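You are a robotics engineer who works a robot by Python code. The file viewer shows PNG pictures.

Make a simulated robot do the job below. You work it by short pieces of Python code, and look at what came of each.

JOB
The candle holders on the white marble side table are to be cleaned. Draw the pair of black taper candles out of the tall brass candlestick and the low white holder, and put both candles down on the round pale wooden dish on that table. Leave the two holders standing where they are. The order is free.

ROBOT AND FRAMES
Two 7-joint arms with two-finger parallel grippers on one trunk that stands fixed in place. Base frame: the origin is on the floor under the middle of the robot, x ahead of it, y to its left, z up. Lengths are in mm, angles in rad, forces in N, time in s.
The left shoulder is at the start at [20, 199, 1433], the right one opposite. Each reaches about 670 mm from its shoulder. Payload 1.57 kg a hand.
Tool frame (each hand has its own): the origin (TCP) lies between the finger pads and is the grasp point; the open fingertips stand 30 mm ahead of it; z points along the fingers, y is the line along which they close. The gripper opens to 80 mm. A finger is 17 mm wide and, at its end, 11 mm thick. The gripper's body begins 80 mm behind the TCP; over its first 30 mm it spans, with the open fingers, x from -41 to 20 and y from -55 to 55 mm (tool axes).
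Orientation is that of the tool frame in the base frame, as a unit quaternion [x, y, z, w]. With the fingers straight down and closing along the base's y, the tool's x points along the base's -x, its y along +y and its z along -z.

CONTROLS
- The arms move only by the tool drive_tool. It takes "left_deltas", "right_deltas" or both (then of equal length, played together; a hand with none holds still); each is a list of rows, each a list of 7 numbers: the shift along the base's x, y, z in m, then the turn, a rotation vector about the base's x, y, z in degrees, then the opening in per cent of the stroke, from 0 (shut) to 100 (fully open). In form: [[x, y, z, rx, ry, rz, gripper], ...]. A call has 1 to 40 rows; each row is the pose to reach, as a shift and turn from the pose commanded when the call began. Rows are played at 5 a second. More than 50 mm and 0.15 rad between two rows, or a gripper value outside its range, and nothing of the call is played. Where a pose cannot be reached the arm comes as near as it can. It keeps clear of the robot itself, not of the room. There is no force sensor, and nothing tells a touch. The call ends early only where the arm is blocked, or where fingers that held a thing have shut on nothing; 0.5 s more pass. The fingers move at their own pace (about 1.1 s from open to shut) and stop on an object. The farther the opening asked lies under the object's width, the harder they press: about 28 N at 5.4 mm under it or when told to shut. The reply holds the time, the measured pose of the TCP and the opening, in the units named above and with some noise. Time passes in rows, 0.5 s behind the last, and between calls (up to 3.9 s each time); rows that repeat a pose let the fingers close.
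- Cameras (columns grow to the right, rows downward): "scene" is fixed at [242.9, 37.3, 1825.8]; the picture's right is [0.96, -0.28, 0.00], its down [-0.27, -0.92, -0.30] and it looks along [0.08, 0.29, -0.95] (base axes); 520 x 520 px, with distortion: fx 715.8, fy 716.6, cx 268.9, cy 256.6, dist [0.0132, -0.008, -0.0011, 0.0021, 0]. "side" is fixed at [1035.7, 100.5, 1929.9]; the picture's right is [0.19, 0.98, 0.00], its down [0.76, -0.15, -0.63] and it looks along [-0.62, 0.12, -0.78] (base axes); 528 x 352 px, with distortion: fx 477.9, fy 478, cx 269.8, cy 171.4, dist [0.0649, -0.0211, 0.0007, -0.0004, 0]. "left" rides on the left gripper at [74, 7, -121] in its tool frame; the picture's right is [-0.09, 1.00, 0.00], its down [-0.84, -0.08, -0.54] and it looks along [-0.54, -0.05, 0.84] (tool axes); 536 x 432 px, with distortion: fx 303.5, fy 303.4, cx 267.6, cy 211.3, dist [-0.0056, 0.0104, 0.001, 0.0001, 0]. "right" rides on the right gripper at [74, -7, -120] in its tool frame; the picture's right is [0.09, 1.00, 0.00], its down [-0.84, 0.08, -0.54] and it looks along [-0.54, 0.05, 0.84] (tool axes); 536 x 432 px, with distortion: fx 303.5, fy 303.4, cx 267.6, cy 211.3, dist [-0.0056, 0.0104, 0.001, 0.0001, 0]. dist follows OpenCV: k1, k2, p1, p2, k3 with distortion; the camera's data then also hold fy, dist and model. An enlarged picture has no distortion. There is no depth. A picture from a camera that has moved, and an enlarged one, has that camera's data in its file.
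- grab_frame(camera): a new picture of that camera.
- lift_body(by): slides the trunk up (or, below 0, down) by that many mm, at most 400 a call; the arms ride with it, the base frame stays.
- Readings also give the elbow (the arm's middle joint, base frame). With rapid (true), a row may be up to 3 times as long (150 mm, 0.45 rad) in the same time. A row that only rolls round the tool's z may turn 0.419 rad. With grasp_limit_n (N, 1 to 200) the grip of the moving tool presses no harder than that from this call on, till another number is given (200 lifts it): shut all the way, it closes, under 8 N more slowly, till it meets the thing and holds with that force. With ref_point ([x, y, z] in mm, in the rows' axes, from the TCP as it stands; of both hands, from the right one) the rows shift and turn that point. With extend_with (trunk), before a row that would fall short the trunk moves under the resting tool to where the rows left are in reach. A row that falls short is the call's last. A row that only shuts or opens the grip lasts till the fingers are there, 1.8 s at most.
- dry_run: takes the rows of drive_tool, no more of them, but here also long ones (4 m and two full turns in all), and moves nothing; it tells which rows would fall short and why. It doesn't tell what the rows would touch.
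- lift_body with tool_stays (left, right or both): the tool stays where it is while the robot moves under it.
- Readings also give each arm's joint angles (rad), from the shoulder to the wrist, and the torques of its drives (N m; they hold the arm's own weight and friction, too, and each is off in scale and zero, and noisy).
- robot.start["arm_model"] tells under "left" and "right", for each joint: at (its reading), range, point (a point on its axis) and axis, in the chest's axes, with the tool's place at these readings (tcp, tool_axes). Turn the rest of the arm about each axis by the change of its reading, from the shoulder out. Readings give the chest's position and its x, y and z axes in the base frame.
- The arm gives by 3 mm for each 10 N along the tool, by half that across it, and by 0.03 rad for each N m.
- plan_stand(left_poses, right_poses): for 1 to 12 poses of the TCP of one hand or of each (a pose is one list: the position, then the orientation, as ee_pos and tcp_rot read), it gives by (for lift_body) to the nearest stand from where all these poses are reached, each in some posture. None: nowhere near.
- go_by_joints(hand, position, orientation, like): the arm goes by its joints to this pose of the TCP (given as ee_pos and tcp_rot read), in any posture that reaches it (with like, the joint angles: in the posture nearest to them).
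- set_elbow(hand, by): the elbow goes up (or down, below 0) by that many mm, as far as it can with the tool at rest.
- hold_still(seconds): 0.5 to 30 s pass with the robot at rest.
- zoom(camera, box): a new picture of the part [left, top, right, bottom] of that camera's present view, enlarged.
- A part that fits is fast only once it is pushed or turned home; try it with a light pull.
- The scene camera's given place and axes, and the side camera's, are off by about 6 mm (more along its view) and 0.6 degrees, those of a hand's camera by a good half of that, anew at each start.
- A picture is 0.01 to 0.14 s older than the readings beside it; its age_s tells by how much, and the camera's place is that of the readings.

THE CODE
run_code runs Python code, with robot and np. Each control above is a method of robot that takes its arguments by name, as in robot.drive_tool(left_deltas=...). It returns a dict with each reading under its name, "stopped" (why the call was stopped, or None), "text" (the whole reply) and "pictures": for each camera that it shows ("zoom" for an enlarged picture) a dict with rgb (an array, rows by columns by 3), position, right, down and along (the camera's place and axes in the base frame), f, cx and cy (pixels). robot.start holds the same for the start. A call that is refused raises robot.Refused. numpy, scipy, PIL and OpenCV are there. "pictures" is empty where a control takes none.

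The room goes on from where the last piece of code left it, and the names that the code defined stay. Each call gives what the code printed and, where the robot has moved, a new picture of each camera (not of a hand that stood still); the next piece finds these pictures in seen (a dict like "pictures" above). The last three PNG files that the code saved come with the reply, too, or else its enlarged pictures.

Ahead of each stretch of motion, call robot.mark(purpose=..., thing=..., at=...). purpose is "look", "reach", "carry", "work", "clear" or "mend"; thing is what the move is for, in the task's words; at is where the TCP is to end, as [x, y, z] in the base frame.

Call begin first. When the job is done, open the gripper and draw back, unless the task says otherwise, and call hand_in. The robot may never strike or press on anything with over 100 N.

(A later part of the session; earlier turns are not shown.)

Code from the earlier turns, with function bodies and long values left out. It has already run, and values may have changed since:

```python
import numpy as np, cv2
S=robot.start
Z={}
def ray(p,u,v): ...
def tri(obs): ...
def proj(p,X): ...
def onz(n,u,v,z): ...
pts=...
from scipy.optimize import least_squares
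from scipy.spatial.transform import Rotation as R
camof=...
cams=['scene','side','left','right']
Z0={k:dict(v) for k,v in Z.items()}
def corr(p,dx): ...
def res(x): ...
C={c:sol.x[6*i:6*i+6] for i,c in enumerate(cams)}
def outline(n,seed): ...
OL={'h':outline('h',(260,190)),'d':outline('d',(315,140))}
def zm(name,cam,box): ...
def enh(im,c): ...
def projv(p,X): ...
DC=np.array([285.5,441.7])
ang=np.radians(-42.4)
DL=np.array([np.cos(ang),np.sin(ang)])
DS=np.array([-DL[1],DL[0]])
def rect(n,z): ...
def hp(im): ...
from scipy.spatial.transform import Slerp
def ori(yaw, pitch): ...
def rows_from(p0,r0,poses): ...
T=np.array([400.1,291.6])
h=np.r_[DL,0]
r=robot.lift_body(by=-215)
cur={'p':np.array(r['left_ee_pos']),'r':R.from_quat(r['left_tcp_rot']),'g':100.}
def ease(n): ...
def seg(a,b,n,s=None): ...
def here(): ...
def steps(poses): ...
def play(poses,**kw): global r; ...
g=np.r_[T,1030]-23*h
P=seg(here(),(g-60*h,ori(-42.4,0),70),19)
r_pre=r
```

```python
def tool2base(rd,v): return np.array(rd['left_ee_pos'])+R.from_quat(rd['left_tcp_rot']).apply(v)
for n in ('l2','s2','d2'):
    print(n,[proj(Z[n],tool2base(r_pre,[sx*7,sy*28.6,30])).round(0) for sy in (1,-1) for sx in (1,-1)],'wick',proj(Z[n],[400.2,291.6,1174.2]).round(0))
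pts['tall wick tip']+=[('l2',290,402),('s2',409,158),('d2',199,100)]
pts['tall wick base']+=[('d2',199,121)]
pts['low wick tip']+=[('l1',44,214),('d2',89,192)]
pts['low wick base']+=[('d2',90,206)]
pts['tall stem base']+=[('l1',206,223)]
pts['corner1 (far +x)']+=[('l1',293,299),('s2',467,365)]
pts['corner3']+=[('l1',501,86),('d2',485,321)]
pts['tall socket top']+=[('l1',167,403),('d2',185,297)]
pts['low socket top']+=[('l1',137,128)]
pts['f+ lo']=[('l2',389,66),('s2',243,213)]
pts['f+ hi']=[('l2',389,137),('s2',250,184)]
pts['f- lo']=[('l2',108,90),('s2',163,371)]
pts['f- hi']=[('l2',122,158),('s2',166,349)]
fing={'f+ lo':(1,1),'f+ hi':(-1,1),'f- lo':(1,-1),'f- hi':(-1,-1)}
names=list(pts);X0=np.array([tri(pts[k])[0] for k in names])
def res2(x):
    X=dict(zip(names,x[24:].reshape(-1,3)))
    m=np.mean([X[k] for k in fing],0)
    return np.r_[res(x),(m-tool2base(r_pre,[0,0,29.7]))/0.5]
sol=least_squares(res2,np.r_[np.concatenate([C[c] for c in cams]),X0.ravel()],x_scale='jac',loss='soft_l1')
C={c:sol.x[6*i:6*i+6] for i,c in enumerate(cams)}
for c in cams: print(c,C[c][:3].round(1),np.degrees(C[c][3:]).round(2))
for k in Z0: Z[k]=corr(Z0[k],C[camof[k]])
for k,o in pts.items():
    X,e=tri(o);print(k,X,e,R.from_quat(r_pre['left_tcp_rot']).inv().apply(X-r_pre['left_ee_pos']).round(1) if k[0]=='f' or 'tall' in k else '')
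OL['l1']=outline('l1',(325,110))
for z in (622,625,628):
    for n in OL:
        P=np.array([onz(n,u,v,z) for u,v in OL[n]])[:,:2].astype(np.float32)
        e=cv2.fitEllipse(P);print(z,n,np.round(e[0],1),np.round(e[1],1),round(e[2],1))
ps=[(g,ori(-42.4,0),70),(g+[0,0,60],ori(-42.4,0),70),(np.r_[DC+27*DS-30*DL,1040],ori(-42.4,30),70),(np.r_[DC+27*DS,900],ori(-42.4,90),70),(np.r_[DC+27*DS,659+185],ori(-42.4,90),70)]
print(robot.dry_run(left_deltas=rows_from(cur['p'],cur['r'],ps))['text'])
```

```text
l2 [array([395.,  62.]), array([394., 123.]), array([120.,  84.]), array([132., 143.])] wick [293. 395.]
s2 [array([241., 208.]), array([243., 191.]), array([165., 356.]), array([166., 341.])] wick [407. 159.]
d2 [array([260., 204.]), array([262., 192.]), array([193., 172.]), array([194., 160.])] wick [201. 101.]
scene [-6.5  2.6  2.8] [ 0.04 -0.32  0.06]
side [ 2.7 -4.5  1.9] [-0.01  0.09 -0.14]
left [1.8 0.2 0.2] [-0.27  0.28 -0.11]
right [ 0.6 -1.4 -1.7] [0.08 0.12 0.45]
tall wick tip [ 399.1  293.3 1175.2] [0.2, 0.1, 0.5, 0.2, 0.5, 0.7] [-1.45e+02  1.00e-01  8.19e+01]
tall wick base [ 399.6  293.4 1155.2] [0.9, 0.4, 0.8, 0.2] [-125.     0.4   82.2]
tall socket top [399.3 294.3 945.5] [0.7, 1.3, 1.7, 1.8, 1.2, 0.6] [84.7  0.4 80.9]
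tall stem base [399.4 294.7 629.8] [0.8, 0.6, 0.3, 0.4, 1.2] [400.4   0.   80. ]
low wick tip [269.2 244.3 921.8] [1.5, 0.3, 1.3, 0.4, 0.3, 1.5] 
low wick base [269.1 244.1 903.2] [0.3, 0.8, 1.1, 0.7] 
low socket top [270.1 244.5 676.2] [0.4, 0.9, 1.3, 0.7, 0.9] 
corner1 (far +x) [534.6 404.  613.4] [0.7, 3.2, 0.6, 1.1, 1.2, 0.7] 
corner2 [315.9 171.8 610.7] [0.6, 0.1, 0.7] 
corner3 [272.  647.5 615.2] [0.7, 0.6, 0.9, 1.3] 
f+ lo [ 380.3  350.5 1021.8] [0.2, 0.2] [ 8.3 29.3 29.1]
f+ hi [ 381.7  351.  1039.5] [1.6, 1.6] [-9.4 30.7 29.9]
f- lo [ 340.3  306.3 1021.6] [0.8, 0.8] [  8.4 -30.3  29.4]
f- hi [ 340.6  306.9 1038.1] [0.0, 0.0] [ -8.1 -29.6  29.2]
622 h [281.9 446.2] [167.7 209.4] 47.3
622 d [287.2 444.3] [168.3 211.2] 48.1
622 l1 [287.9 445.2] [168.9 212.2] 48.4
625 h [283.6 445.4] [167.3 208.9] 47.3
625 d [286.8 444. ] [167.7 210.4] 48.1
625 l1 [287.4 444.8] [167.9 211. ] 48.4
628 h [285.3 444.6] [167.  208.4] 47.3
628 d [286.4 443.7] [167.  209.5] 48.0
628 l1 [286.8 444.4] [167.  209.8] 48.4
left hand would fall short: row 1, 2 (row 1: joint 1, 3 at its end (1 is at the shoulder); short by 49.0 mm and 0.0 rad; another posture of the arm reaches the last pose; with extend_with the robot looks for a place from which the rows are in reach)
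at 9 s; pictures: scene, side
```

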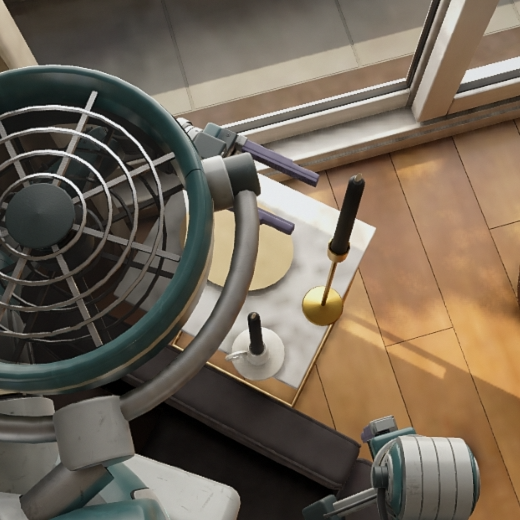

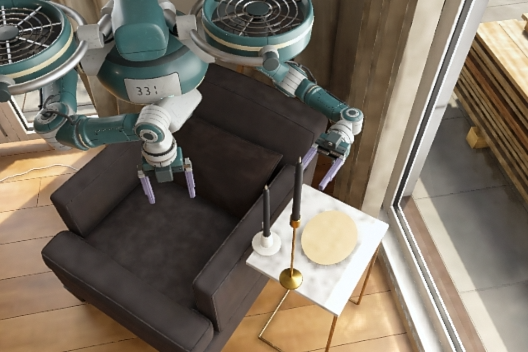

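```python
AM=S['arm_model']['left'];Q0=np.array(AM['at']);PT=np.array(AM['point']);AX=np.array(AM['axis']);AX/=np.linalg.norm(AX,axis=1)[:,None];RG=np.array(AM['range'])
def fk(q):
    Rm=np.eye(3);t=np.zeros(3);ps=[]
    for i in range(7):
        ps.append(Rm@PT[i]+t)
        Ri=cv2.Rodrigues(AX[i]*(q[i]-Q0[i]))[0]
        t=t+Rm@(PT[i]-Ri@PT[i]);Rm=Rm@Ri
    return Rm@np.array(AM['tcp'])+t,Rm@np.array(AM['tool_axes']).T,np.array(ps)
def jac(q):
    Rm=np.eye(3);p,Rt,ps=fk(q);J=np.zeros((6,7))
    for i in range(7):
        a=Rm@AX[i];J[:3,i]=np.cross(a,p-ps[i])/300;J[3:,i]=a
        Rm=Rm@cv2.Rodrigues(AX[i]*(q[i]-Q0[i]))[0]
    return J,p,Rt
def ik(q,p,Rt,it=20):
    q=np.array(q,float)
    for _ in range(it):
        J,pp,RR=jac(q);e=np.r_[(p-pp)/300,R.from_matrix(Rt@RR.T).as_rotvec()]
        if np.linalg.norm(e)<1e-5:break
        d=J.T@np.linalg.solve(J@J.T+1e-5*np.eye(6),e);q+=d*min(1,.3/np.abs(d).max())
    return q
def manifold(q,p,Rt,zs,n=60,st=.1,ev=6):
    for sgn in (1,-1):
        qq=ik(q,p,Rt,100);last=None
        for i in range(n):
            if i%ev==0: print(sgn,qq.round(2),(fk(qq)[2][3]+[0,0,zs]).round(0),'ok' if ((qq>RG[:,0]-.01)&(qq<RG[:,1]+.01)).all() else 'OUT')
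            v=np.linalg.svd(jac(qq)[0])[2][-1]
            if last is None: v=v*np.sign(v[6])*sgn
            elif v@last<0: v=-v
            last=v;qq=ik(qq+st*v,p,Rt)
q=np.array(r['left_joint angles']);ch=np.array(r['chest position'])
p_,R_,ps_=fk(q);print(p_+ch,ps_[5]+ch)
manifold(q,p_,R_,ch[2])
print('trunk lower')
q2=q.copy()
for dz in np.linspace(0,185,20): q2=ik(q2,p_+[0,0,dz],R_)
manifold(q2,p_+[0,0,185],R_,ch[2]-185)
```

```text
[ 339.58152303  348.11347187 1028.69244548] [ 184.06188949  489.22875735 1028.32767249]
1 [ 2.91  2.45 -2.57  1.43  2.26 -1.27 -1.54] [1.000e+00 3.620e+02 1.041e+03] ok
1 [ 3.12  2.67 -2.34  1.43  1.91 -1.53 -1.39] [  34.  325. 1012.] OUT
1 [ 3.37  2.84 -2.08  1.43  1.58 -1.83 -1.33] [  82.  293. 1004.] OUT
1 [ 3.63  2.94 -1.81  1.43  1.24 -2.12 -1.39] [ 133.  273. 1017.] OUT
1 [ 3.88  2.96 -1.55  1.43  0.85 -2.35 -1.55] [ 174.  267. 1045.] OUT
1 [ 4.08  2.94 -1.34  1.43  0.41 -2.47 -1.82] [ 201.  272. 1076.] OUT
1 [ 4.25  2.88 -1.16  1.43 -0.03 -2.51 -2.12] [ 217.  284. 1107.] OUT
1 [ 4.41  2.8  -0.99  1.43 -0.48 -2.46 -2.42] [ 224.  300. 1139.] OUT
1 [ 4.59  2.67 -0.8   1.43 -0.92 -2.31 -2.68] [ 220.  325. 1174.] OUT
1 [ 4.79  2.47 -0.59  1.43 -1.31 -2.07 -2.83] [ 199.  359. 1208.] OUT
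-1 [ 2.91  2.45 -2.57  1.43  2.26 -1.27 -1.54] [1.000e+00 3.620e+02 1.041e+03] ok
-1 [ 2.74  2.22 -2.76  1.43  2.65 -1.09 -1.77] [ -11.  395. 1080.] OUT
-1 [ 2.61  2.   -2.95  1.43  3.07 -1.02 -2.05] [  -5.  419. 1122.] OUT
-1 [ 2.55  1.77 -3.17  1.43  3.48 -1.06 -2.33] [  15.  433. 1162.] OUT
-1 [ 2.79  1.63 -3.58  1.43  3.71 -1.12 -2.48] [  33.  437. 1184.] OUT
-1 [ 3.19  1.61 -4.02  1.43  3.76 -1.14 -2.51] [  38.  437. 1188.] OUT
-1 [ 3.6   1.6  -4.45  1.43  3.79 -1.15 -2.53] [  41.  437. 1191.] OUT
-1 [ 4.02  1.6  -4.88  1.43  3.81 -1.16 -2.54] [  42.  437. 1192.] OUT
-1 [ 4.44  1.61 -5.31  1.43  3.83 -1.17 -2.55] [  45.  437. 1194.] OUT
-1 [ 4.84  1.63 -5.75  1.43  3.87 -1.19 -2.57] [  49.  437. 1198.] OUT
trunk lower
1 [ 2.83  2.12 -2.25  1.77  2.34 -1.1  -0.95] [  2. 413. 924.] ok
1 [ 3.19  2.31 -2.29  1.77  2.04 -1.35 -0.76] [ 45. 389. 886.] OUT
1 [ 3.53  2.52 -2.22  1.77  1.77 -1.68 -0.65] [103. 356. 869.] OUT
1 [ 3.85  2.7  -2.08  1.77  1.5  -2.04 -0.63] [165. 321. 883.] OUT
1 [ 4.16  2.83 -1.91  1.77  1.19 -2.37 -0.72] [212. 295. 923.] OUT
1 [ 4.41  2.9  -1.76  1.77  0.79 -2.59 -0.96] [237. 281. 969.] OUT
1 [ 4.59  2.92 -1.64  1.77  0.35 -2.7  -1.29] [ 246.  277. 1005.] OUT
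1 [ 4.73  2.92 -1.54  1.77 -0.09 -2.72 -1.66] [ 248.  276. 1036.] OUT
1 [ 4.89  2.91 -1.44  1.77 -0.53 -2.67 -2.01] [ 244.  279. 1068.] OUT
1 [ 5.09  2.87 -1.31  1.77 -0.96 -2.52 -2.32] [ 230.  287. 1108.] OUT
-1 [ 2.83  2.12 -2.25  1.77  2.34 -1.1  -0.95] [  2. 413. 924.] ok
-1 [ 2.43  1.99 -2.1   1.77  2.63 -0.95 -1.17] [-20. 427. 965.] ok
-1 [ 2.01  1.92 -1.87  1.77  2.9  -0.89 -1.39] [ -30.  432. 1000.] OUT
-1 [ 1.58  1.9  -1.59  1.77  3.15 -0.87 -1.58] [ -32.  434. 1030.] OUT
-1 [ 1.15  1.91 -1.31  1.77  3.39 -0.89 -1.78] [ -29.  433. 1061.] OUT
-1 [ 0.73  1.98 -1.07  1.77  3.65 -0.95 -1.99] [ -20.  428. 1095.] OUT
-1 [ 0.33  2.1  -0.9   1.77  3.94 -1.1  -2.21] [   2.  416. 1135.] OUT
-1 [-0.05  2.28 -0.85  1.77  4.23 -1.34 -2.4 ] [  44.  393. 1172.] OUT
-1 [-0.39  2.49 -0.91  1.77  4.51 -1.67 -2.51] [ 102.  360. 1190.] OUT
-1 [-0.71  2.68 -1.04  1.77  4.77 -2.03 -2.54] [ 164.  325. 1178.] OUT
at 9 s; pictures: none, as the robot has not moved
```

```python
T=np.array([399.4,293.9]);L=np.array([269.6,244.3]);DC=np.array([286.3,444.2])
g=np.r_[T,1030]-23*h
for zs in (1032,1060):
  ch2=np.array([0,0,zs]);q3=q.copy()
  for dz in np.linspace(0,ch[2]-zs,20): q3=ik(q3,p_+[0,0,dz],R_)
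  for k in np.linspace(60,0,12): q3=ik(q3,g-k*h-ch2,R_)
  print('grasp',zs);manifold(q3,g-ch2,R_,zs,n=36)
  for k in np.linspace(0,60,12): q3=ik(q3,g+[0,0,k]-ch2,R_)
  print('lift',q3.round(2))
Z['scene2']=corr(seen['scene'],C['scene']);Z['side2']=corr(seen['side'],C['side'])
print('fan hinge',tri([('scene2',246,172),('side2',270,58)]),'hub',tri([('scene2',41,212),('side2',257,8)]))
```

```text
grasp 1032
1 [ 2.95  2.01 -2.54  1.81  2.34 -0.86 -0.96] [ 25. 422. 942.] ok
1 [ 3.25  2.24 -2.55  1.81  2.01 -1.1  -0.75] [ 56. 395. 898.] OUT
1 [ 3.52  2.51 -2.46  1.81  1.73 -1.44 -0.65] [106. 354. 870.] OUT
1 [ 3.79  2.75 -2.3   1.81  1.46 -1.8  -0.64] [162. 308. 872.] OUT
1 [ 4.06  2.94 -2.1   1.81  1.18 -2.14 -0.73] [211. 269. 903.] OUT
1 [ 4.32  3.06 -1.89  1.81  0.82 -2.39 -0.94] [241. 244. 949.] OUT
-1 [ 2.95  2.01 -2.54  1.81  2.34 -0.86 -0.96] [ 25. 422. 942.] ok
-1 [ 2.6   1.85 -2.38  1.81  2.67 -0.73 -1.2 ] [ 11. 434. 980.] ok
-1 [ 2.19  1.77 -2.08  1.81  2.91 -0.68 -1.39] [   6.  438. 1006.] OUT
-1 [ 1.76  1.75 -1.73  1.81  3.09 -0.67 -1.53] [   5.  439. 1025.] OUT
-1 [ 1.32  1.75 -1.37  1.81  3.24 -0.67 -1.66] [   5.  439. 1041.] OUT
-1 [ 0.89  1.78 -1.03  1.81  3.42 -0.69 -1.81] [   7.  438. 1060.] OUT
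lift [ 3.01  1.84 -2.49  1.78  2.39 -0.85 -0.82]
grasp 1060
1 [ 2.96  2.1  -2.58  1.8   2.3  -0.89 -1.02] [ 23. 413. 950.] OUT
1 [ 3.23  2.34 -2.54  1.8   1.97 -1.15 -0.82] [ 55. 381. 906.] OUT
1 [ 3.49  2.6  -2.41  1.8   1.69 -1.5  -0.73] [106. 337. 882.] OUT
1 [ 3.76  2.83 -2.23  1.8   1.42 -1.86 -0.73] [162. 291. 889.] OUT
1 [ 4.04  3.   -2.01  1.8   1.12 -2.18 -0.84] [209. 256. 923.] OUT
1 [ 4.29  3.09 -1.8   1.8   0.76 -2.42 -1.07] [239. 237. 969.] OUT
-1 [ 2.96  2.1  -2.58  1.8   2.3  -0.89 -1.02] [ 23. 413. 950.] OUT
-1 [ 2.66  1.91 -2.49  1.8   2.66 -0.74 -1.28] [  9. 430. 993.] ok
-1 [ 2.28  1.8  -2.26  1.8   2.96 -0.68 -1.51] [   5.  437. 1025.] OUT
-1 [ 1.86  1.75 -1.93  1.8   3.16 -0.68 -1.68] [   5.  439. 1046.] OUT
-1 [ 1.42  1.73 -1.57  1.8   3.32 -0.68 -1.81] [   7.  439. 1062.] OUT
-1 [ 0.99  1.75 -1.2   1.8   3.47 -0.7  -1.93] [  10.  439. 1078.] OUT
lift [ 3.01  1.94 -2.52  1.8   2.34 -0.87 -0.86]
fan hinge (array([ 277.7,  252. , 1340.8]), [0.2, 0.2]) hub (array([ 131.8,  253. , 1360. ]), [0.8, 0.8])
at 9 s; pictures: none, as the robot has not moved
```

```python
robot.mark(purpose='reach',thing='black taper candle in the tall brass candlestick',at=[float(x) for x in g])
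r=robot.lift_body(by=-185,tool_stays='left')
print(r['text'])
ps=[(g,ori(-42.4,0),70),(g+[0,0,55],ori(-42.4,0),70),(np.r_[DC+27*DS+30*DL,1040],ori(-42.4,20),70),(np.r_[DC+27*DS,900],ori(-42.4,50),70),(np.r_[DC+27*DS,720],ori(-42.4,90),70),(np.r_[DC+27*DS,659],ori(-42.4,90),70)]
print(robot.dry_run(left_deltas=rows_from(cur['p'],cur['r'],ps))['text'])
```

```text
t: 12.7
left_ee_pos: [339.3, 348.5, 1030.5]
left_tcp_rot: [0.255, 0.659, -0.255, 0.66]
left_gripper_width: 57.2
left_joint angles: [2.85, 2.133, -2.264, 1.765, 2.318, -1.114, -0.941]
left_joint torques: [3.04, -7.05, 3.3, 0.83, 0.65, 0.62, -0.04]
left_elbow: [4.2, 411.2, 921.9]
right_ee_pos: [347.8, 7.6, 876.1]
right_tcp_rot: [0.0, 1.0, 0.0, 0.0]
right_gripper_width: 80.0
right_joint angles: [1.518, 0.059, -1.269, 1.351, -1.689, 1.85, -1.874]
right_joint torques: [8.95, -0.39, 3.69, -0.02, 0.05, 0.0, -0.06]
right_elbow: [260.9, -189.3, 1031.2]
trunk travel left (down, up): [-408.0, 832.0]
chest position: [-0.5, 1.8, 1033.5]
chest axes: [[1.0, 0.0, 0.0], [0.0, 1.0, 0.0], [0.0, 0.0, 1.0]]
every row is in reach
at 13 s; pictures: scene, right, side
```

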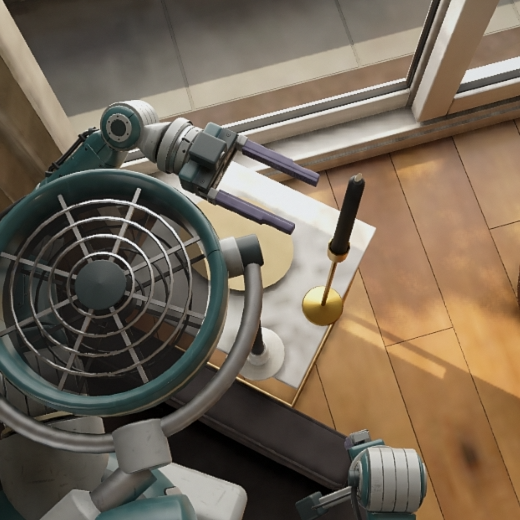

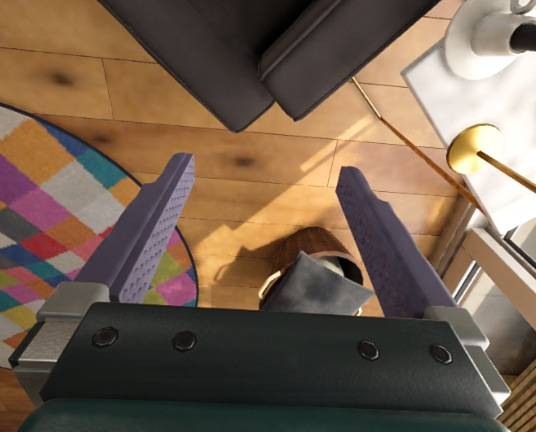

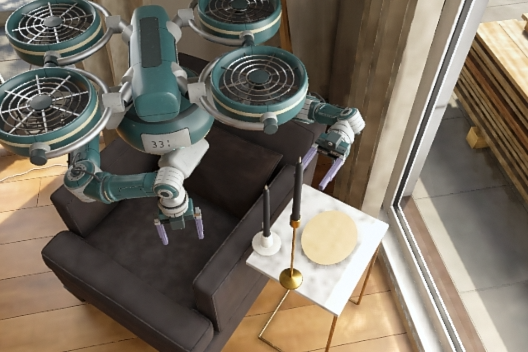

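```python
cur['p']=np.array([339.2,348.5,1030.2])
zm('r3','right',[380,0,536,240])
P=seg(here(),(g,ori(-42.4,0),45),7)
print(robot.dry_run(left_deltas=rows_from(cur['p'],cur['r'],P))['text'])
robot.mark(purpose='reach',thing='black taper candle in the tall brass candlestick',at=[float(x) for x in g])
play(P)
zm('s3','scene',[290,165,400,275]);zm('d3','side',[265,145,345,235]);
```

```text
every row is in reach
stopped None t 14.4
left_ee_pos [382.5, 307.5, 1030.6]
left_gripper_width 36.9
left_joint angles [2.754, 1.904, -2.471, 1.81, 2.543, -0.77, -1.107]
left_joint torques [3.46, -7.08, 4.54, 0.4, 0.61, 0.54, -0.03]
left_elbow [13.4, 428.8, 967.6]
chest position [0.1, 0.0, 1034.1]
err [ 0.1 -1.9  0.6] [ 0.    0.   -0.06]
at 14 s; pictures: scene, left, side, r3.png, s3.png, d3.png
```

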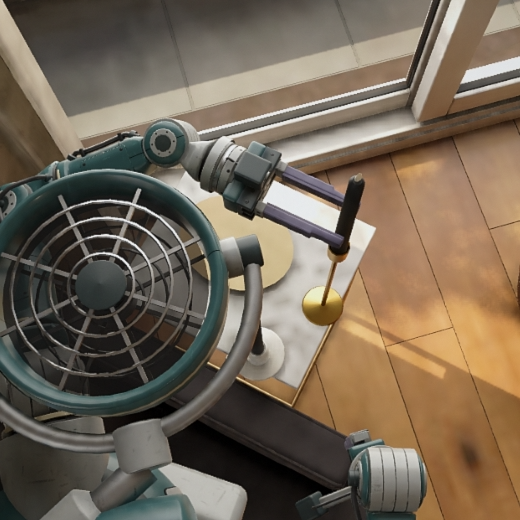

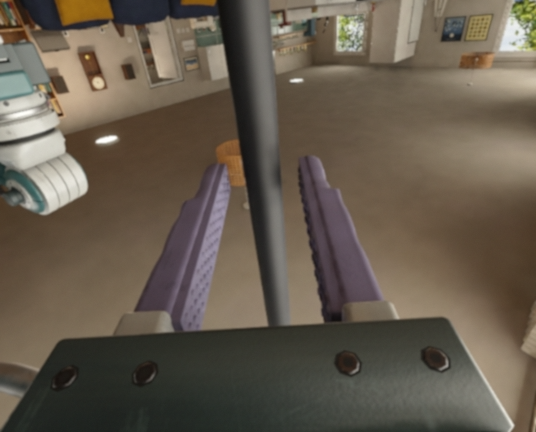

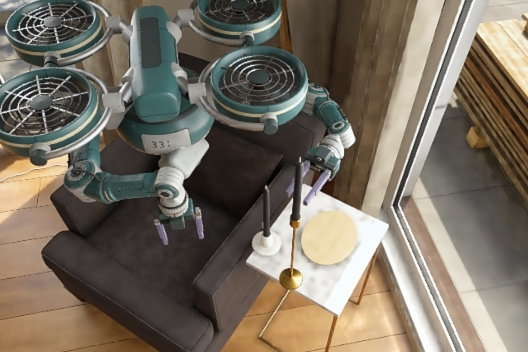

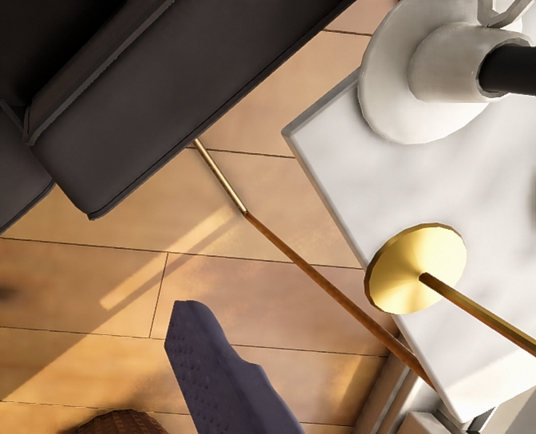

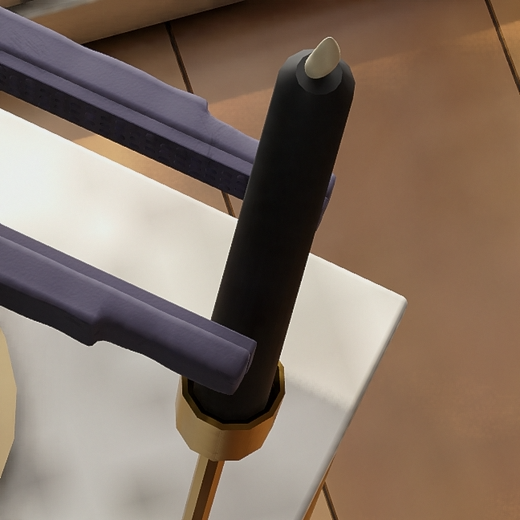

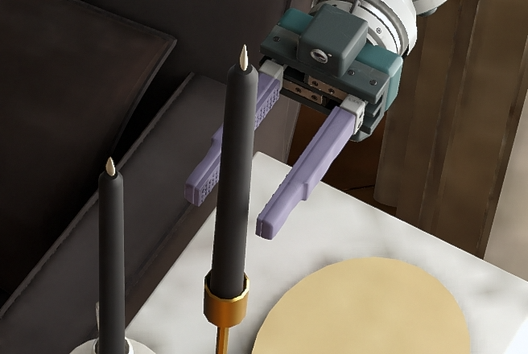

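```python
def b2t(rd,X): return R.from_quat(rd['left_tcp_rot']).inv().apply(np.array(X)-rd['left_ee_pos']).round(1)
for k,o in {'f- lo':[('s3',252,367),('d3',197,204)],'f- hi':[('s3',256,342),('d3',196,186)],'f+ lo':[('s3',316,230),('d3',256,235)],'wick':[('s3',332,37),('d3',244,44)],'wickb':[('s3',321,68),('d3',243,68)]}.items():
    X,e=tri(o);print(k,X,e,b2t(r,X))
print(b2t(r,np.r_[T,1030]))
zm('l3','left',[195,120,345,240])
print(proj(Z['l3'],tool2base(r,[0,0,22])),proj(Z['l3'],tool2base(r,[0,1,22])))
```

```text
f- lo [ 390.6  273.8 1024.2] [0.4, 0.4] [  6.4 -19.4  28.7]
f- hi [ 390.1  273.5 1042.1] [0.4, 0.4] [-11.5 -20.   28.6]
f+ lo [ 417.6  304.  1022.3] [0.1, 0.1] [ 8.3 21.1 28.3]
wick [ 399.5  292.8 1175.6] [0.0, 0.0] [-145.     0.6   22.5]
wickb [ 399.8  293.7 1156.4] [0.5, 0.5] [-125.8    1.5   22.1]
[ 0.6  1.4 21.6]
[240.08801124 226.16044853] [246.79536411 225.61861579]
at 14 s; pictures: l3.png
```

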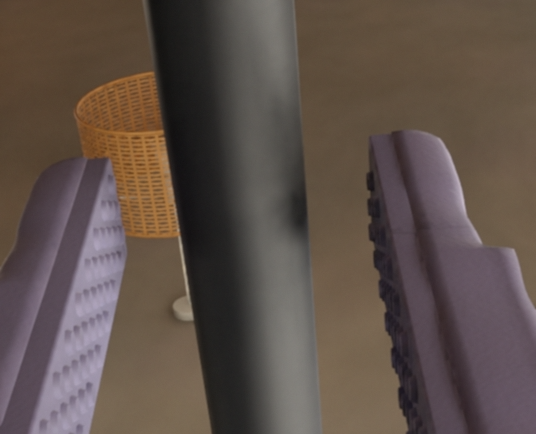

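```python
robot.mark(purpose='reach',thing='black taper candle in the tall brass candlestick',at=[float(x) for x in g])
play([(g,cur['r'],0)],grasp_limit_n=18)
robot.mark(purpose='work',thing='black taper candle in the tall brass candlestick',at=[float(x) for x in g+[0,0,55]])
if 14<r['left_gripper_width']<22:
    play(seg(here(),(g+[0,0,9],cur['r'],0),3))
zm('r4','right',[380,0,536,240]);zm('s4','scene',[290,165,400,275]);zm('d4','side',[265,145,345,235]);
```

```text
stopped None t 15.8
left_ee_pos [382.5, 307.5, 1030.8]
left_gripper_width 18.4
left_joint angles [2.754, 1.904, -2.47, 1.81, 2.543, -0.77, -1.105]
left_joint torques [3.9, -7.0, 4.28, 0.4, 0.58, 0.48, -0.01]
left_elbow [13.4, 428.8, 967.6]
chest position [0.1, 0.0, 1034.1]
err [ 0.1 -1.9  0.8] [ 0.08 -0.03  0.02]
stopped None t 16.8
left_ee_pos [382.6, 308.6, 1038.7]
left_gripper_width 18.4
left_joint angles [2.656, 1.854, -2.393, 1.81, 2.613, -0.745, -1.131]
left_joint torques [3.65, -7.28, 4.79, -0.14, 0.67, 0.56, -0.04]
left_elbow [13.4, 432.9, 980.3]
chest position [0.1, 0.0, 1034.0]
err [ 0.2 -0.8 -0.3] [ 0.08 -0.03 -0.13]
at 17 s; pictures: scene, left, side, r4.png, s4.png, d4.png
```

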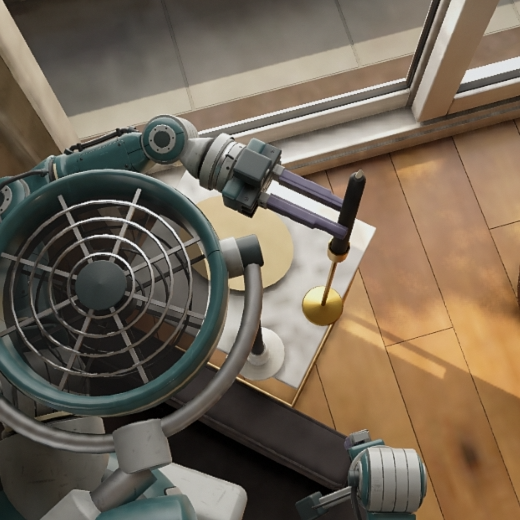

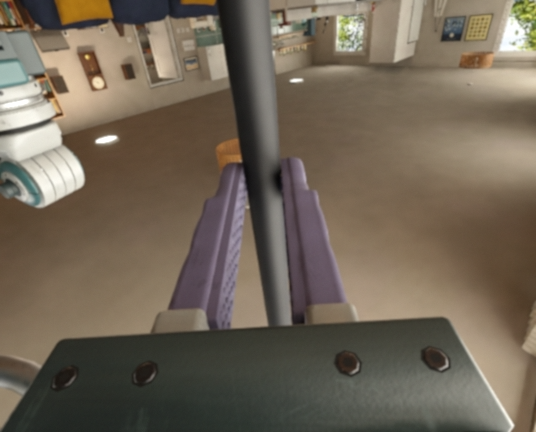

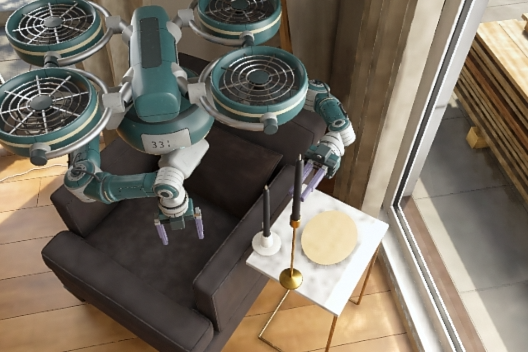

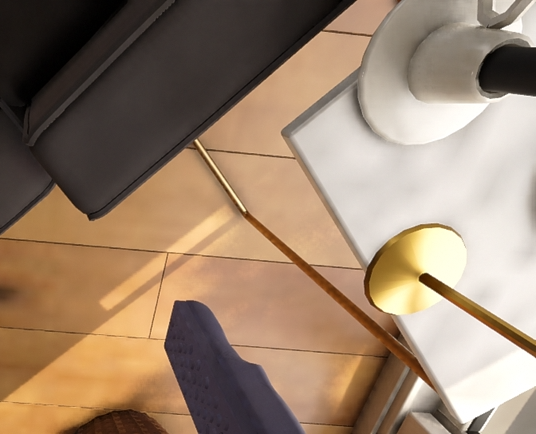

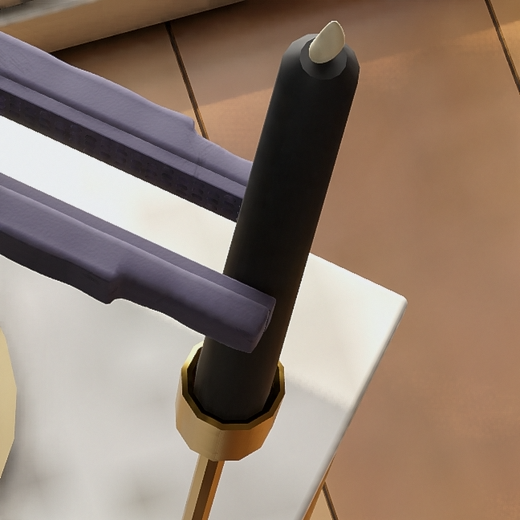

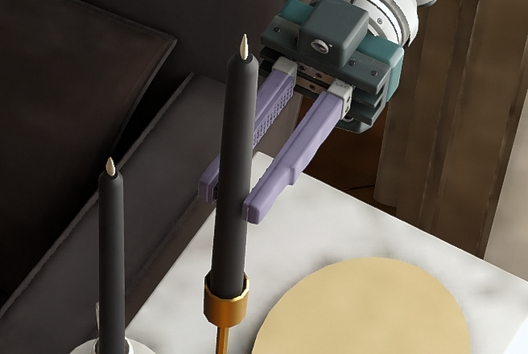

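```python
P=seg(here(),(g+[0,0,52],cur['r'],0),8)
d=robot.dry_run(left_deltas=rows_from(cur['p'],cur['r'],P))['text'];print(d)
if d.startswith('every'):
    robot.mark(purpose='work',thing='black taper candle in the tall brass candlestick',at=[float(x) for x in g+[0,0,52]])
    play(P)
zm('s5','scene',[290,140,425,275]);zm('d5','side',[265,130,345,235]);
```

```text
every row is in reach
stopped None t 18.7
left_ee_pos [383.7, 308.3, 1083.1]
left_gripper_width 18.4
left_joint angles [2.571, 1.759, -2.211, 1.784, 2.625, -0.759, -1.012]
left_joint torques [4.46, -6.65, 4.31, -0.27, 0.61, 0.71, -0.04]
left_elbow [18.6, 437.1, 1005.5]
chest position [-0.4, -0.4, 1031.8]
err [ 1.3 -1.1  1.1] [ 0.15 -0.06 -0.06]
at 19 s; pictures: scene, left, side, s5.png, d5.png
```

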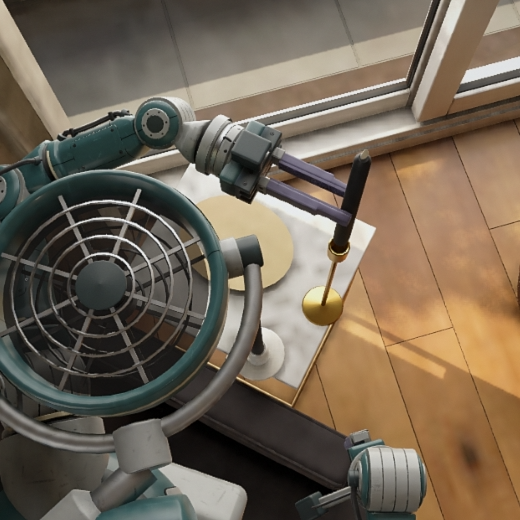

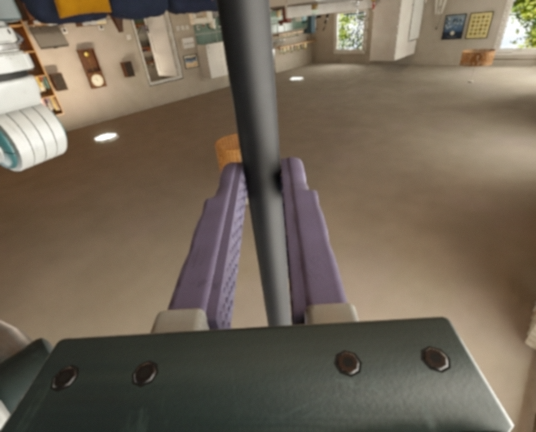

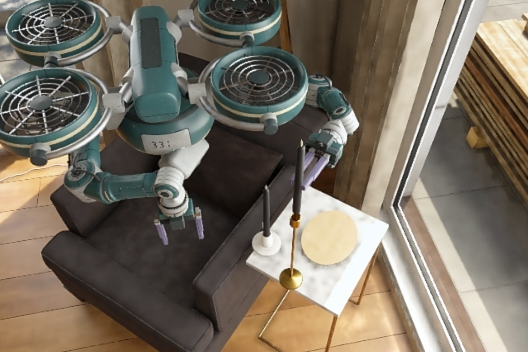

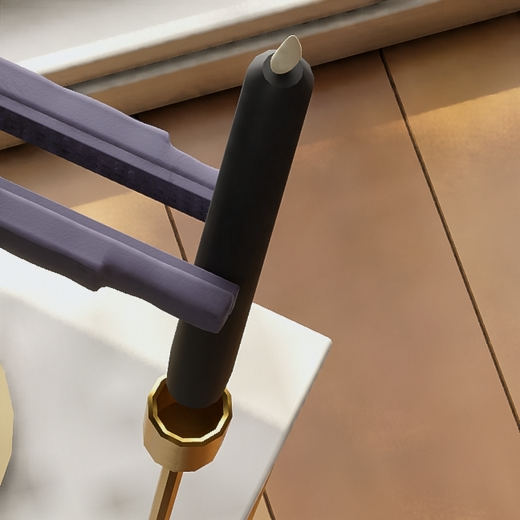

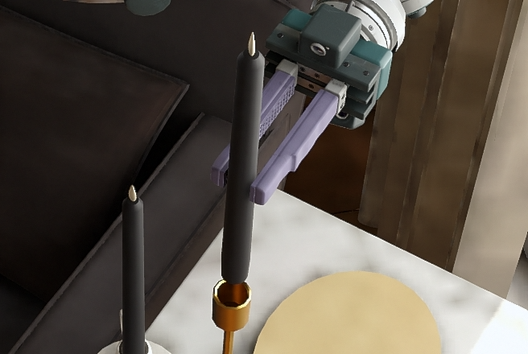

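```python
r_lift=r
for k,o in {'wick':[('s5',295,35),('d5',252,33)],'wickb':[('s5',285,66),('d5',251,55)],'foot':[('s5',196,381),('d5',234,272)]}.items():
    X,e=tri(o);print(k,X,e,b2t(r,X))
from scipy.interpolate import PchipInterpolator
def spline(keys,n,g0,g1=None):
    # keys: (s, x,y,z, yaw,pitch)
    K=np.array(keys,float);f=PchipInterpolator(K[:,0],K[:,1:]);out=[]
    t=np.arange(1,n+1)/n;a=.18
    s=np.where(t<a,t*t/(2*a),np.where(t>1-a,1-a-(1-t)**2/(2*a),t-a/2))/(1-a)
    for k in s:
        v=f(k);out.append((v[:3],ori(v[3],v[4]),g0 if g1 is None else g0+(g1-g0)*k))
    return out
def clear(poses,obst,held=True):
    loc=[([x,0,22],11) for x in np.linspace(-150,135,15)] if held else []
    loc+=[([0,y,z],10) for y in (-22,22) for z in (-60,-30,0,22)]+[([x,y,-100],25) for x in (-20,0) for y in (-40,0,40)]+[([74,7,-125],35),([0,0,-150],50),([0,0,-210],55)]
    Lc=np.array([l[0] for l in loc],float);Lr=np.array([l[1] for l in loc]);out=[]
    for (xy,top,rad) in obst:
        m=[]
        for p,rot,_ in poses:
            X=p+rot.apply(Lc);dh=np.maximum(np.linalg.norm(X[:,:2]-xy,axis=1)-rad,0);dv=np.maximum(X[:,2]-top,0)
            m.append(int((np.hypot(dh,dv)-Lr).min()))
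        out.append(m)
    return out
ZD=628.5
pl1=DC+26*DS-4*DL
a0=cur['p']
keys=[(0,*a0,-42.4,0),(.2,*(a0[:2]+30*DS-25*DL),1072,-42.4,20),(.45,*(a0[:2]+50*DS-90*DL),985,-42.4,48),(.75,*(pl1+15*DL+10*DS),815,-42.4,80),(1,*pl1,ZD+32+25,-42.4,90)]
P=spline(keys,22,0)
print(steps(P));print(clear(P,[(T,946,16),(L,922,12)]))
print(robot.dry_run(left_deltas=rows_from(cur['p'],cur['r'],P+[(np.r_[pl1,ZD+28],ori(-42.4,90),0)]))['text'])
qq=np.array(r['left_joint angles']);ch=np.array(r['chest position']);prev=here()
for ps in P:
    for s_ in seg(prev,ps,5,np.arange(1,6)/5): qq=ik(qq,s_[0]-ch,s_[1].as_matrix())
    prev=ps;f_=fk(qq)[2];print(ps[0].round(0),qq.round(2),(f_[3]+ch).round(0),(f_[5]+ch).round(0))
```

```text
wick [ 399.7  293.5 1226.1] [0.3, 0.3] [-143.     0.3   21.6]
wickb [ 400.   294.1 1206.9] [0.6, 0.6] [-123.8    0.9   21.5]
foot [398.9 294.  973.8] [0.2, 0.2] [109.3  -0.6  21. ]
(np.float64(36.075948036951424), 0.11834317184935021)
[[-10, -11, -2, 16, 35, 54, 70, 79, 75, 74, 60, 43, 38, 44, 47, 46, 46, 45, 45, 45, 45, 45], [117, 117, 118, 121, 127, 136, 146, 154, 146, 141, 143, 153, 164, 157, 153, 151, 148, 146, 144, 143, 142, 142]]
every row is in reach
[ 383.  311. 1082.] [ 2.57  1.75 -2.2   1.77  2.61 -0.77 -1.  ] [  20.  438. 1005.] [ 227.  452. 1084.]
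[ 383.  314. 1082.] [ 2.56  1.73 -2.18  1.74  2.58 -0.81 -0.96] [  23.  438. 1009.] [ 228.  456. 1092.]
[ 384.  321. 1081.] [ 2.56  1.7  -2.15  1.7   2.53 -0.88 -0.91] [  26.  439. 1016.] [ 229.  462. 1103.]
[ 384.  330. 1078.] [ 2.56  1.66 -2.12  1.62  2.48 -0.97 -0.86] [  32.  439. 1026.] [ 232.  469. 1118.]
[ 384.  342. 1075.] [ 2.56  1.6  -2.1   1.54  2.42 -1.08 -0.82] [  39.  438. 1038.] [ 236.  477. 1135.]
[ 384.  353. 1069.] [ 2.57  1.54 -2.1   1.45  2.38 -1.19 -0.8 ] [  47.  437. 1050.] [ 240.  484. 1149.]
[ 378.  366. 1056.] [ 2.57  1.51 -2.1   1.39  2.32 -1.29 -0.8 ] [  51.  436. 1056.] [ 242.  491. 1156.]
[ 369.  380. 1036.] [ 2.57  1.5  -2.11  1.35  2.25 -1.38 -0.81] [  52.  436. 1057.] [ 242.  496. 1156.]
[ 359.  393. 1012.] [ 2.57  1.51 -2.12  1.34  2.17 -1.45 -0.82] [  51.  436. 1056.] [ 242.  500. 1150.]
[350. 406. 987.] [ 2.56  1.51 -2.14  1.34  2.1  -1.5  -0.83] [  52.  436. 1055.] [ 245.  502. 1142.]
[344. 418. 961.] [ 2.53  1.5  -2.17  1.33  2.04 -1.52 -0.86] [  54.  436. 1055.] [ 252.  502. 1131.]
[338. 432. 931.] [ 2.48  1.48 -2.22  1.32  1.98 -1.52 -0.89] [  57.  435. 1055.] [ 261.  501. 1114.]
[332. 445. 898.] [ 2.42  1.46 -2.27  1.31  1.93 -1.49 -0.91] [  62.  434. 1055.] [ 272.  499. 1091.]
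[326. 455. 864.] [ 2.35  1.44 -2.33  1.3   1.89 -1.43 -0.92] [  69.  433. 1054.] [ 282.  496. 1065.]
[321. 462. 831.] [ 2.26  1.41 -2.38  1.3   1.87 -1.35 -0.92] [  76.  432. 1053.] [ 289.  491. 1036.]
[316. 464. 800.] [ 2.18  1.38 -2.43  1.31  1.87 -1.26 -0.91] [  82.  430. 1051.] [ 294.  485. 1008.]
[312. 465. 771.] [ 2.08  1.34 -2.46  1.3   1.88 -1.17 -0.89] [  92.  427. 1049.] [297. 478. 980.]
[308. 466. 742.] [ 1.97  1.28 -2.49  1.28  1.9  -1.07 -0.88] [ 104.  423. 1045.] [300. 473. 952.]
[305. 466. 717.] [ 1.86  1.23 -2.5   1.25  1.93 -0.99 -0.89] [ 116.  419. 1039.] [301. 469. 927.]
[303. 466. 699.] [ 1.78  1.2  -2.5   1.21  1.97 -0.93 -0.9 ] [ 124.  415. 1033.] [301. 467. 909.]
[301. 466. 689.] [ 1.73  1.18 -2.49  1.19  1.99 -0.9  -0.91] [ 128.  413. 1028.] [301. 466. 899.]
[301. 466. 686.] [ 1.72  1.17 -2.49  1.18  2.   -0.89 -0.91] [ 130.  413. 1027.] [301. 466. 895.]
at 19 s; pictures: scene, side
```

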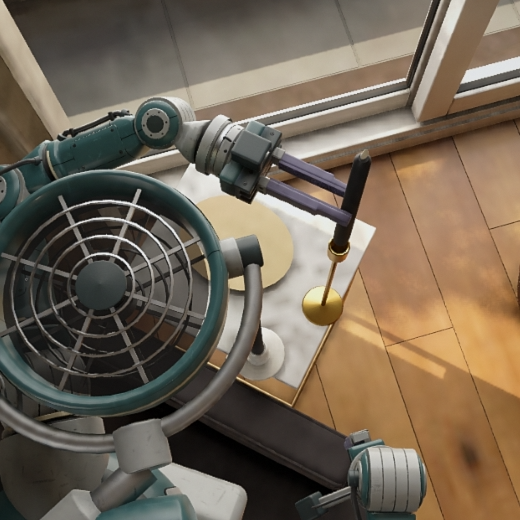

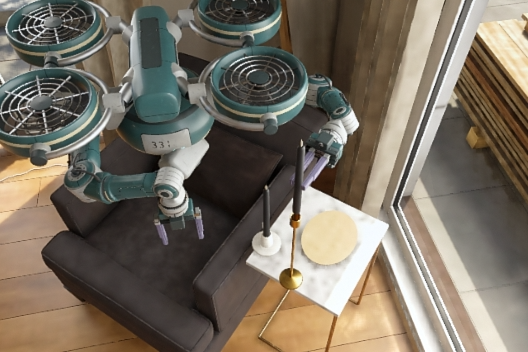

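```python
keys[-1]=(1,*pl1,ZD+31+14,-42.4,90.3)
P=spline(keys,24,0)
robot.mark(purpose='carry',thing='black taper candle from the tall brass candlestick',at=[float(x) for x in np.r_[pl1,ZD+31]])
play(P)
zm('s6','scene',[170,170,330,310]);zm('d6','side',[285,195,375,275]);zm('l6','left',[0,0,536,432]);
```

```text
stopped None t 23.7
left_ee_pos [300.8, 464.8, 673.3]
left_gripper_width 18.4
left_joint angles [1.456, 1.216, -2.131, 1.155, 1.838, -0.949, -0.876]
left_joint torques [6.08, 1.23, 2.58, -1.68, 0.07, 0.13, -0.04]
left_elbow [120.8, 416.3, 1006.9]
chest position [-0.3, -0.5, 1031.4]
err [-0.1 -1.3 -0.2] [-0.35 -0.29 -0.05]
at 24 s; pictures: scene, left, side, s6.png, d6.png, l6.png
```

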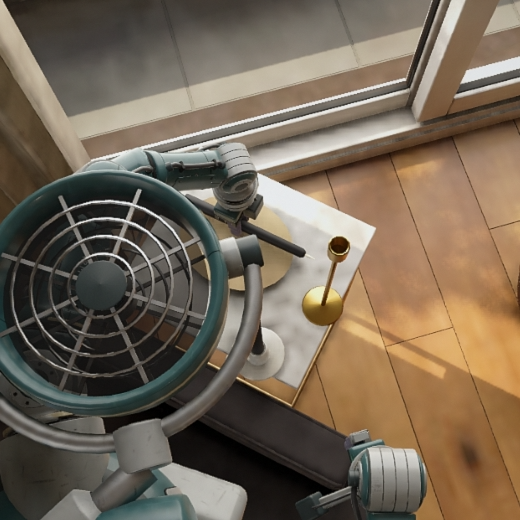

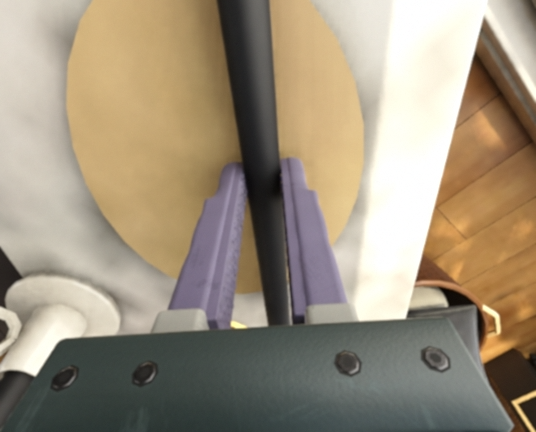

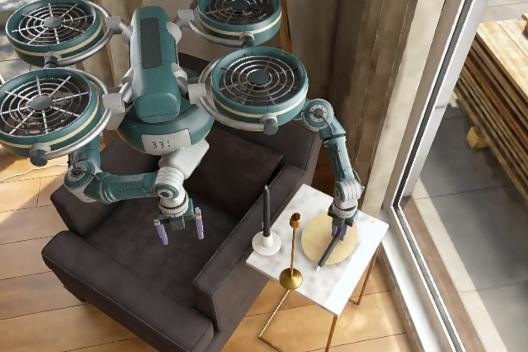

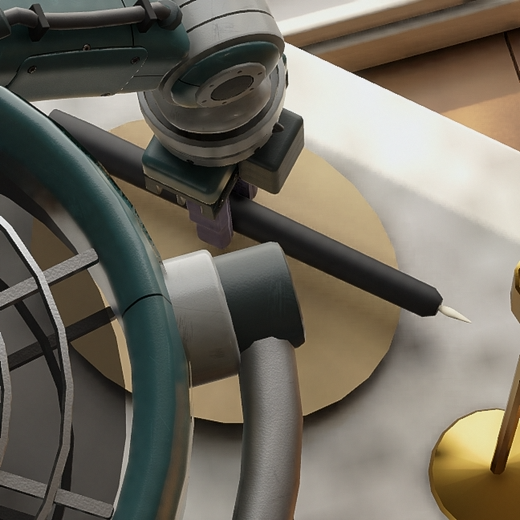

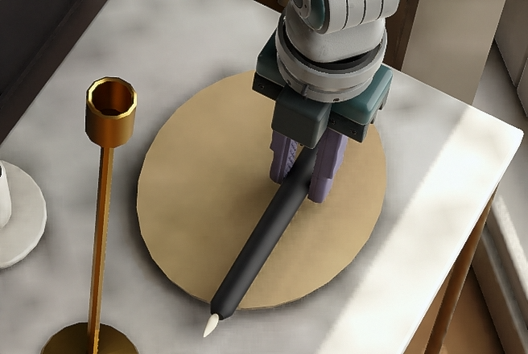

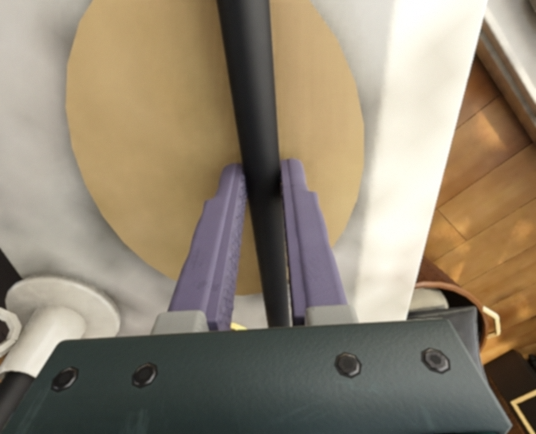

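```python
from scipy.ndimage import map_coordinates
def edgepts(n,z0=628.5,skip=lambda u,v:False,w=5):
    im=Z[n]['rgb'].astype(float);sat=(im[...,0]-im[...,2])/(im.sum(2)/3+5);blue=im[...,2];out=[]
    for th in np.radians(np.arange(0,360,2)):
        e=DC+104.7*np.cos(th)*DL+83.5*np.sin(th)*DS;nn=np.cos(th)/104.7*DL+np.sin(th)/83.5*DS;nn/=np.linalg.norm(nn)
        t=np.arange(-w,w,.1);X=np.c_[e+t[:,None]*nn,np.full(len(t),z0)];u,v=projv(Z[n],X)
        if u.min()<2 or v.min()<2 or u.max()>im.shape[1]-3 or v.max()>im.shape[0]-3 or skip(u.mean(),v.mean()):continue
        s=map_coordinates(im[...,0]-im[...,2],[v,u],order=1)
        a,b=s[:15].mean(),s[-15:].mean()
        if a<40 or b>a*.55 or b<-3:continue
        i=np.argmax(s<(a+b)/2);out.append((u[i],v[i]))
    return np.array(out)
E={n:edgepts(n) for n in ('l6','l1','d','h','z1','f')}
E['z1']=E['z1'][E['z1'][:,0]+E['z1'][:,1]*.65>215]
def resd(x,ns):
    out=[]
    for i,n in enumerate(ns):
        Pn=np.array([(lambda o,d:o+d*(x[0]-o[2])/d[2])(*ray(Z[n],u,v)) for u,v in E[n]])[:,:2]-x[4+2*i:6+2*i]
        a=Pn@[np.cos(x[3]),np.sin(x[3])];b=Pn@[-np.sin(x[3]),np.cos(x[3])]
        out+=list((np.hypot(a/x[1],b/x[2])-1)*90)
    return np.array(out)
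for ns in (['l6','l1'],['l6','h'],['l6','z1'],['l6','l1','d','h','z1']):
    s_=least_squares(resd,np.r_[628,104.7,83.5,ang,np.tile(DC,len(ns))],args=(ns,),loss='soft_l1',f_scale=.3)
    print(ns,s_.x.round(2),np.std(s_.fun).round(2))
for k,o in {'wick':[('s6',470,322),('d6',204,337)],'wickb':[('s6',439,307),('d6',217,314)],'f-':[('s6',227,248),('d6',281,183)]}.items():
    X,e=tri(o);print(k,X,e,b2t(r,X))
```

```text
['l6', 'l1'] [629.25 104.67  83.97  -0.75 285.99 442.05 286.23 443.74] 0.33
['l6', 'h'] [629.68 104.66  83.68  -0.75 285.87 442.28 286.47 443.94] 0.34
['l6', 'z1'] [629.71 104.44  83.73  -0.75 285.88 442.27 286.51 444.46] 0.36
['l6', 'l1', 'd', 'h', 'z1'] [629.52 104.67  83.83  -0.75 285.92 442.19 286.18 443.71 285.86 443.27
 286.38 443.98 286.38 444.66] 0.26
wick [406.5 368.9 651.1] [0.1, 0.1] [-142.7    0.6   22.6]
wickb [392.9 381.  653.5] [0.1, 0.1] [-124.5    0.4   20.1]
f- [294.8 452.2 638.1] [2.9, 2.9] [ -4.  -13.3  35.2]
at 24 s; pictures: none, as the robot has not moved
```

```python
ZD=629.5;DC=np.array([286.1,443.3])
tgt=np.r_[pl1,660.0]
robot.mark(purpose='carry',thing='black taper candle from the tall brass candlestick',at=[float(x) for x in tgt])
play(seg(here(),(tgt,ori(-42.4,90.6),0),6))
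zm('d7','side',[305,215,365,275]);zm('l7','left',[195,120,345,240]);zm('s7','scene',[170,170,330,310]);
```

```text
stopped None t 25.1
left_ee_pos [300.9, 466.0, 661.5]
left_gripper_width 18.4
left_joint angles [1.403, 1.175, -2.126, 1.107, 1.859, -0.92, -0.885]
left_joint torques [5.18, 1.43, 1.34, -1.35, -0.13, 0.36, 0.02]
left_elbow [130.8, 411.8, 1001.2]
chest position [-0.4, -0.2, 1031.5]
err [ 0.  -0.1  1.5] [ 0.08 -0.14 -0.16]
at 25 s; pictures: scene, left, side, d7.png, l7.png, s7.png
```

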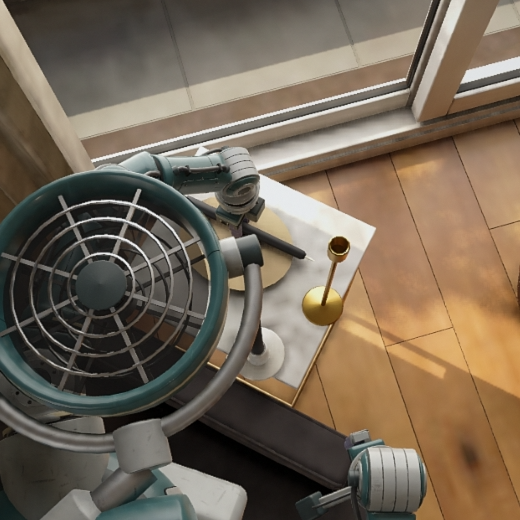

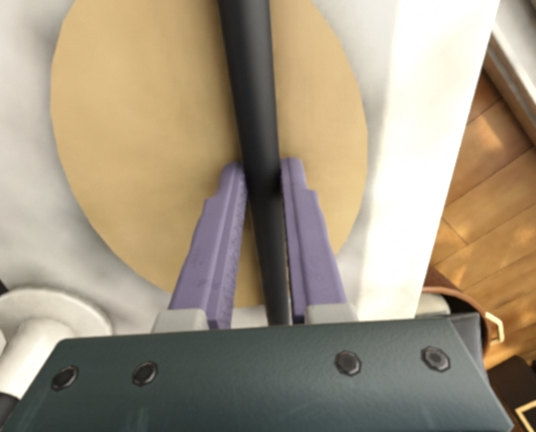

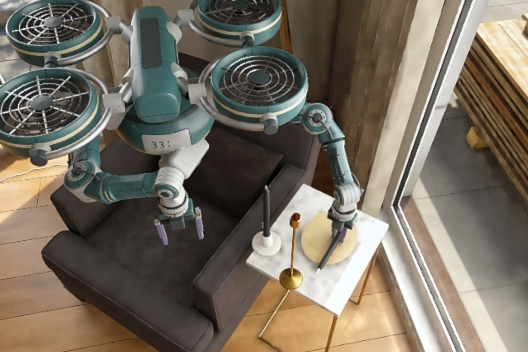

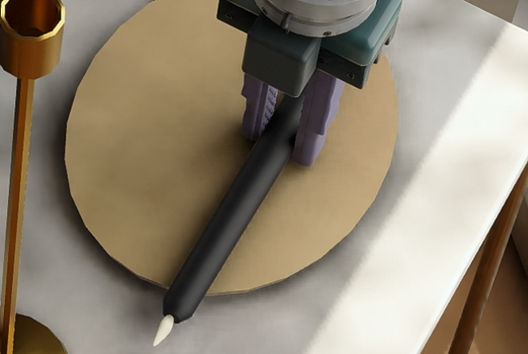

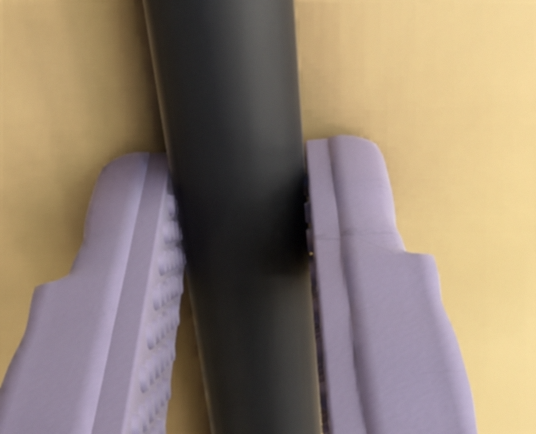

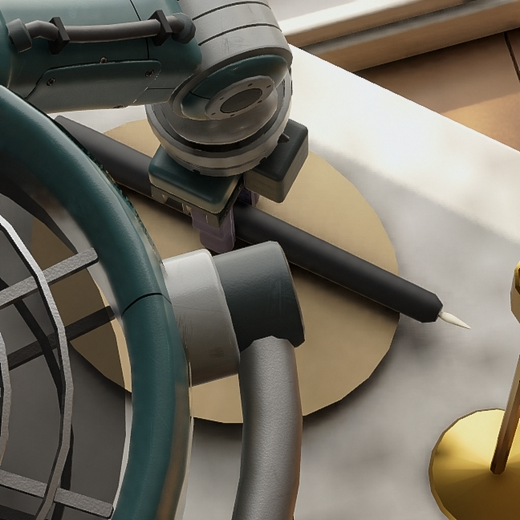

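```python
robot.mark(purpose='clear',thing='black taper candle on the wooden dish',at=[float(x) for x in tgt])
play([(tgt+[0,0,.8],cur['r'],28),(tgt+[0,0,1.5],cur['r'],34),(tgt+[0,0,2],cur['r'],42)])
zm('d8','side',[305,215,365,275]);zm('l8','left',[195,120,345,240]);zm('s8','scene',[170,170,330,310]);
```

```text
stopped None t 26.7
left_ee_pos [300.4, 466.1, 661.6]
left_gripper_width 33.2
left_joint angles [1.405, 1.176, -2.126, 1.108, 1.855, -0.922, -0.883]
left_joint torques [6.34, 0.94, 2.46, -1.64, 0.0, 0.06, 0.0]
left_elbow [130.8, 411.8, 1001.2]
chest position [-0.4, -0.4, 1031.4]
err [-0.5  0.  -0.4] [ 0.12 -0.03 -0.16]
at 27 s; pictures: scene, left, side, d8.png, l8.png, s8.png
```

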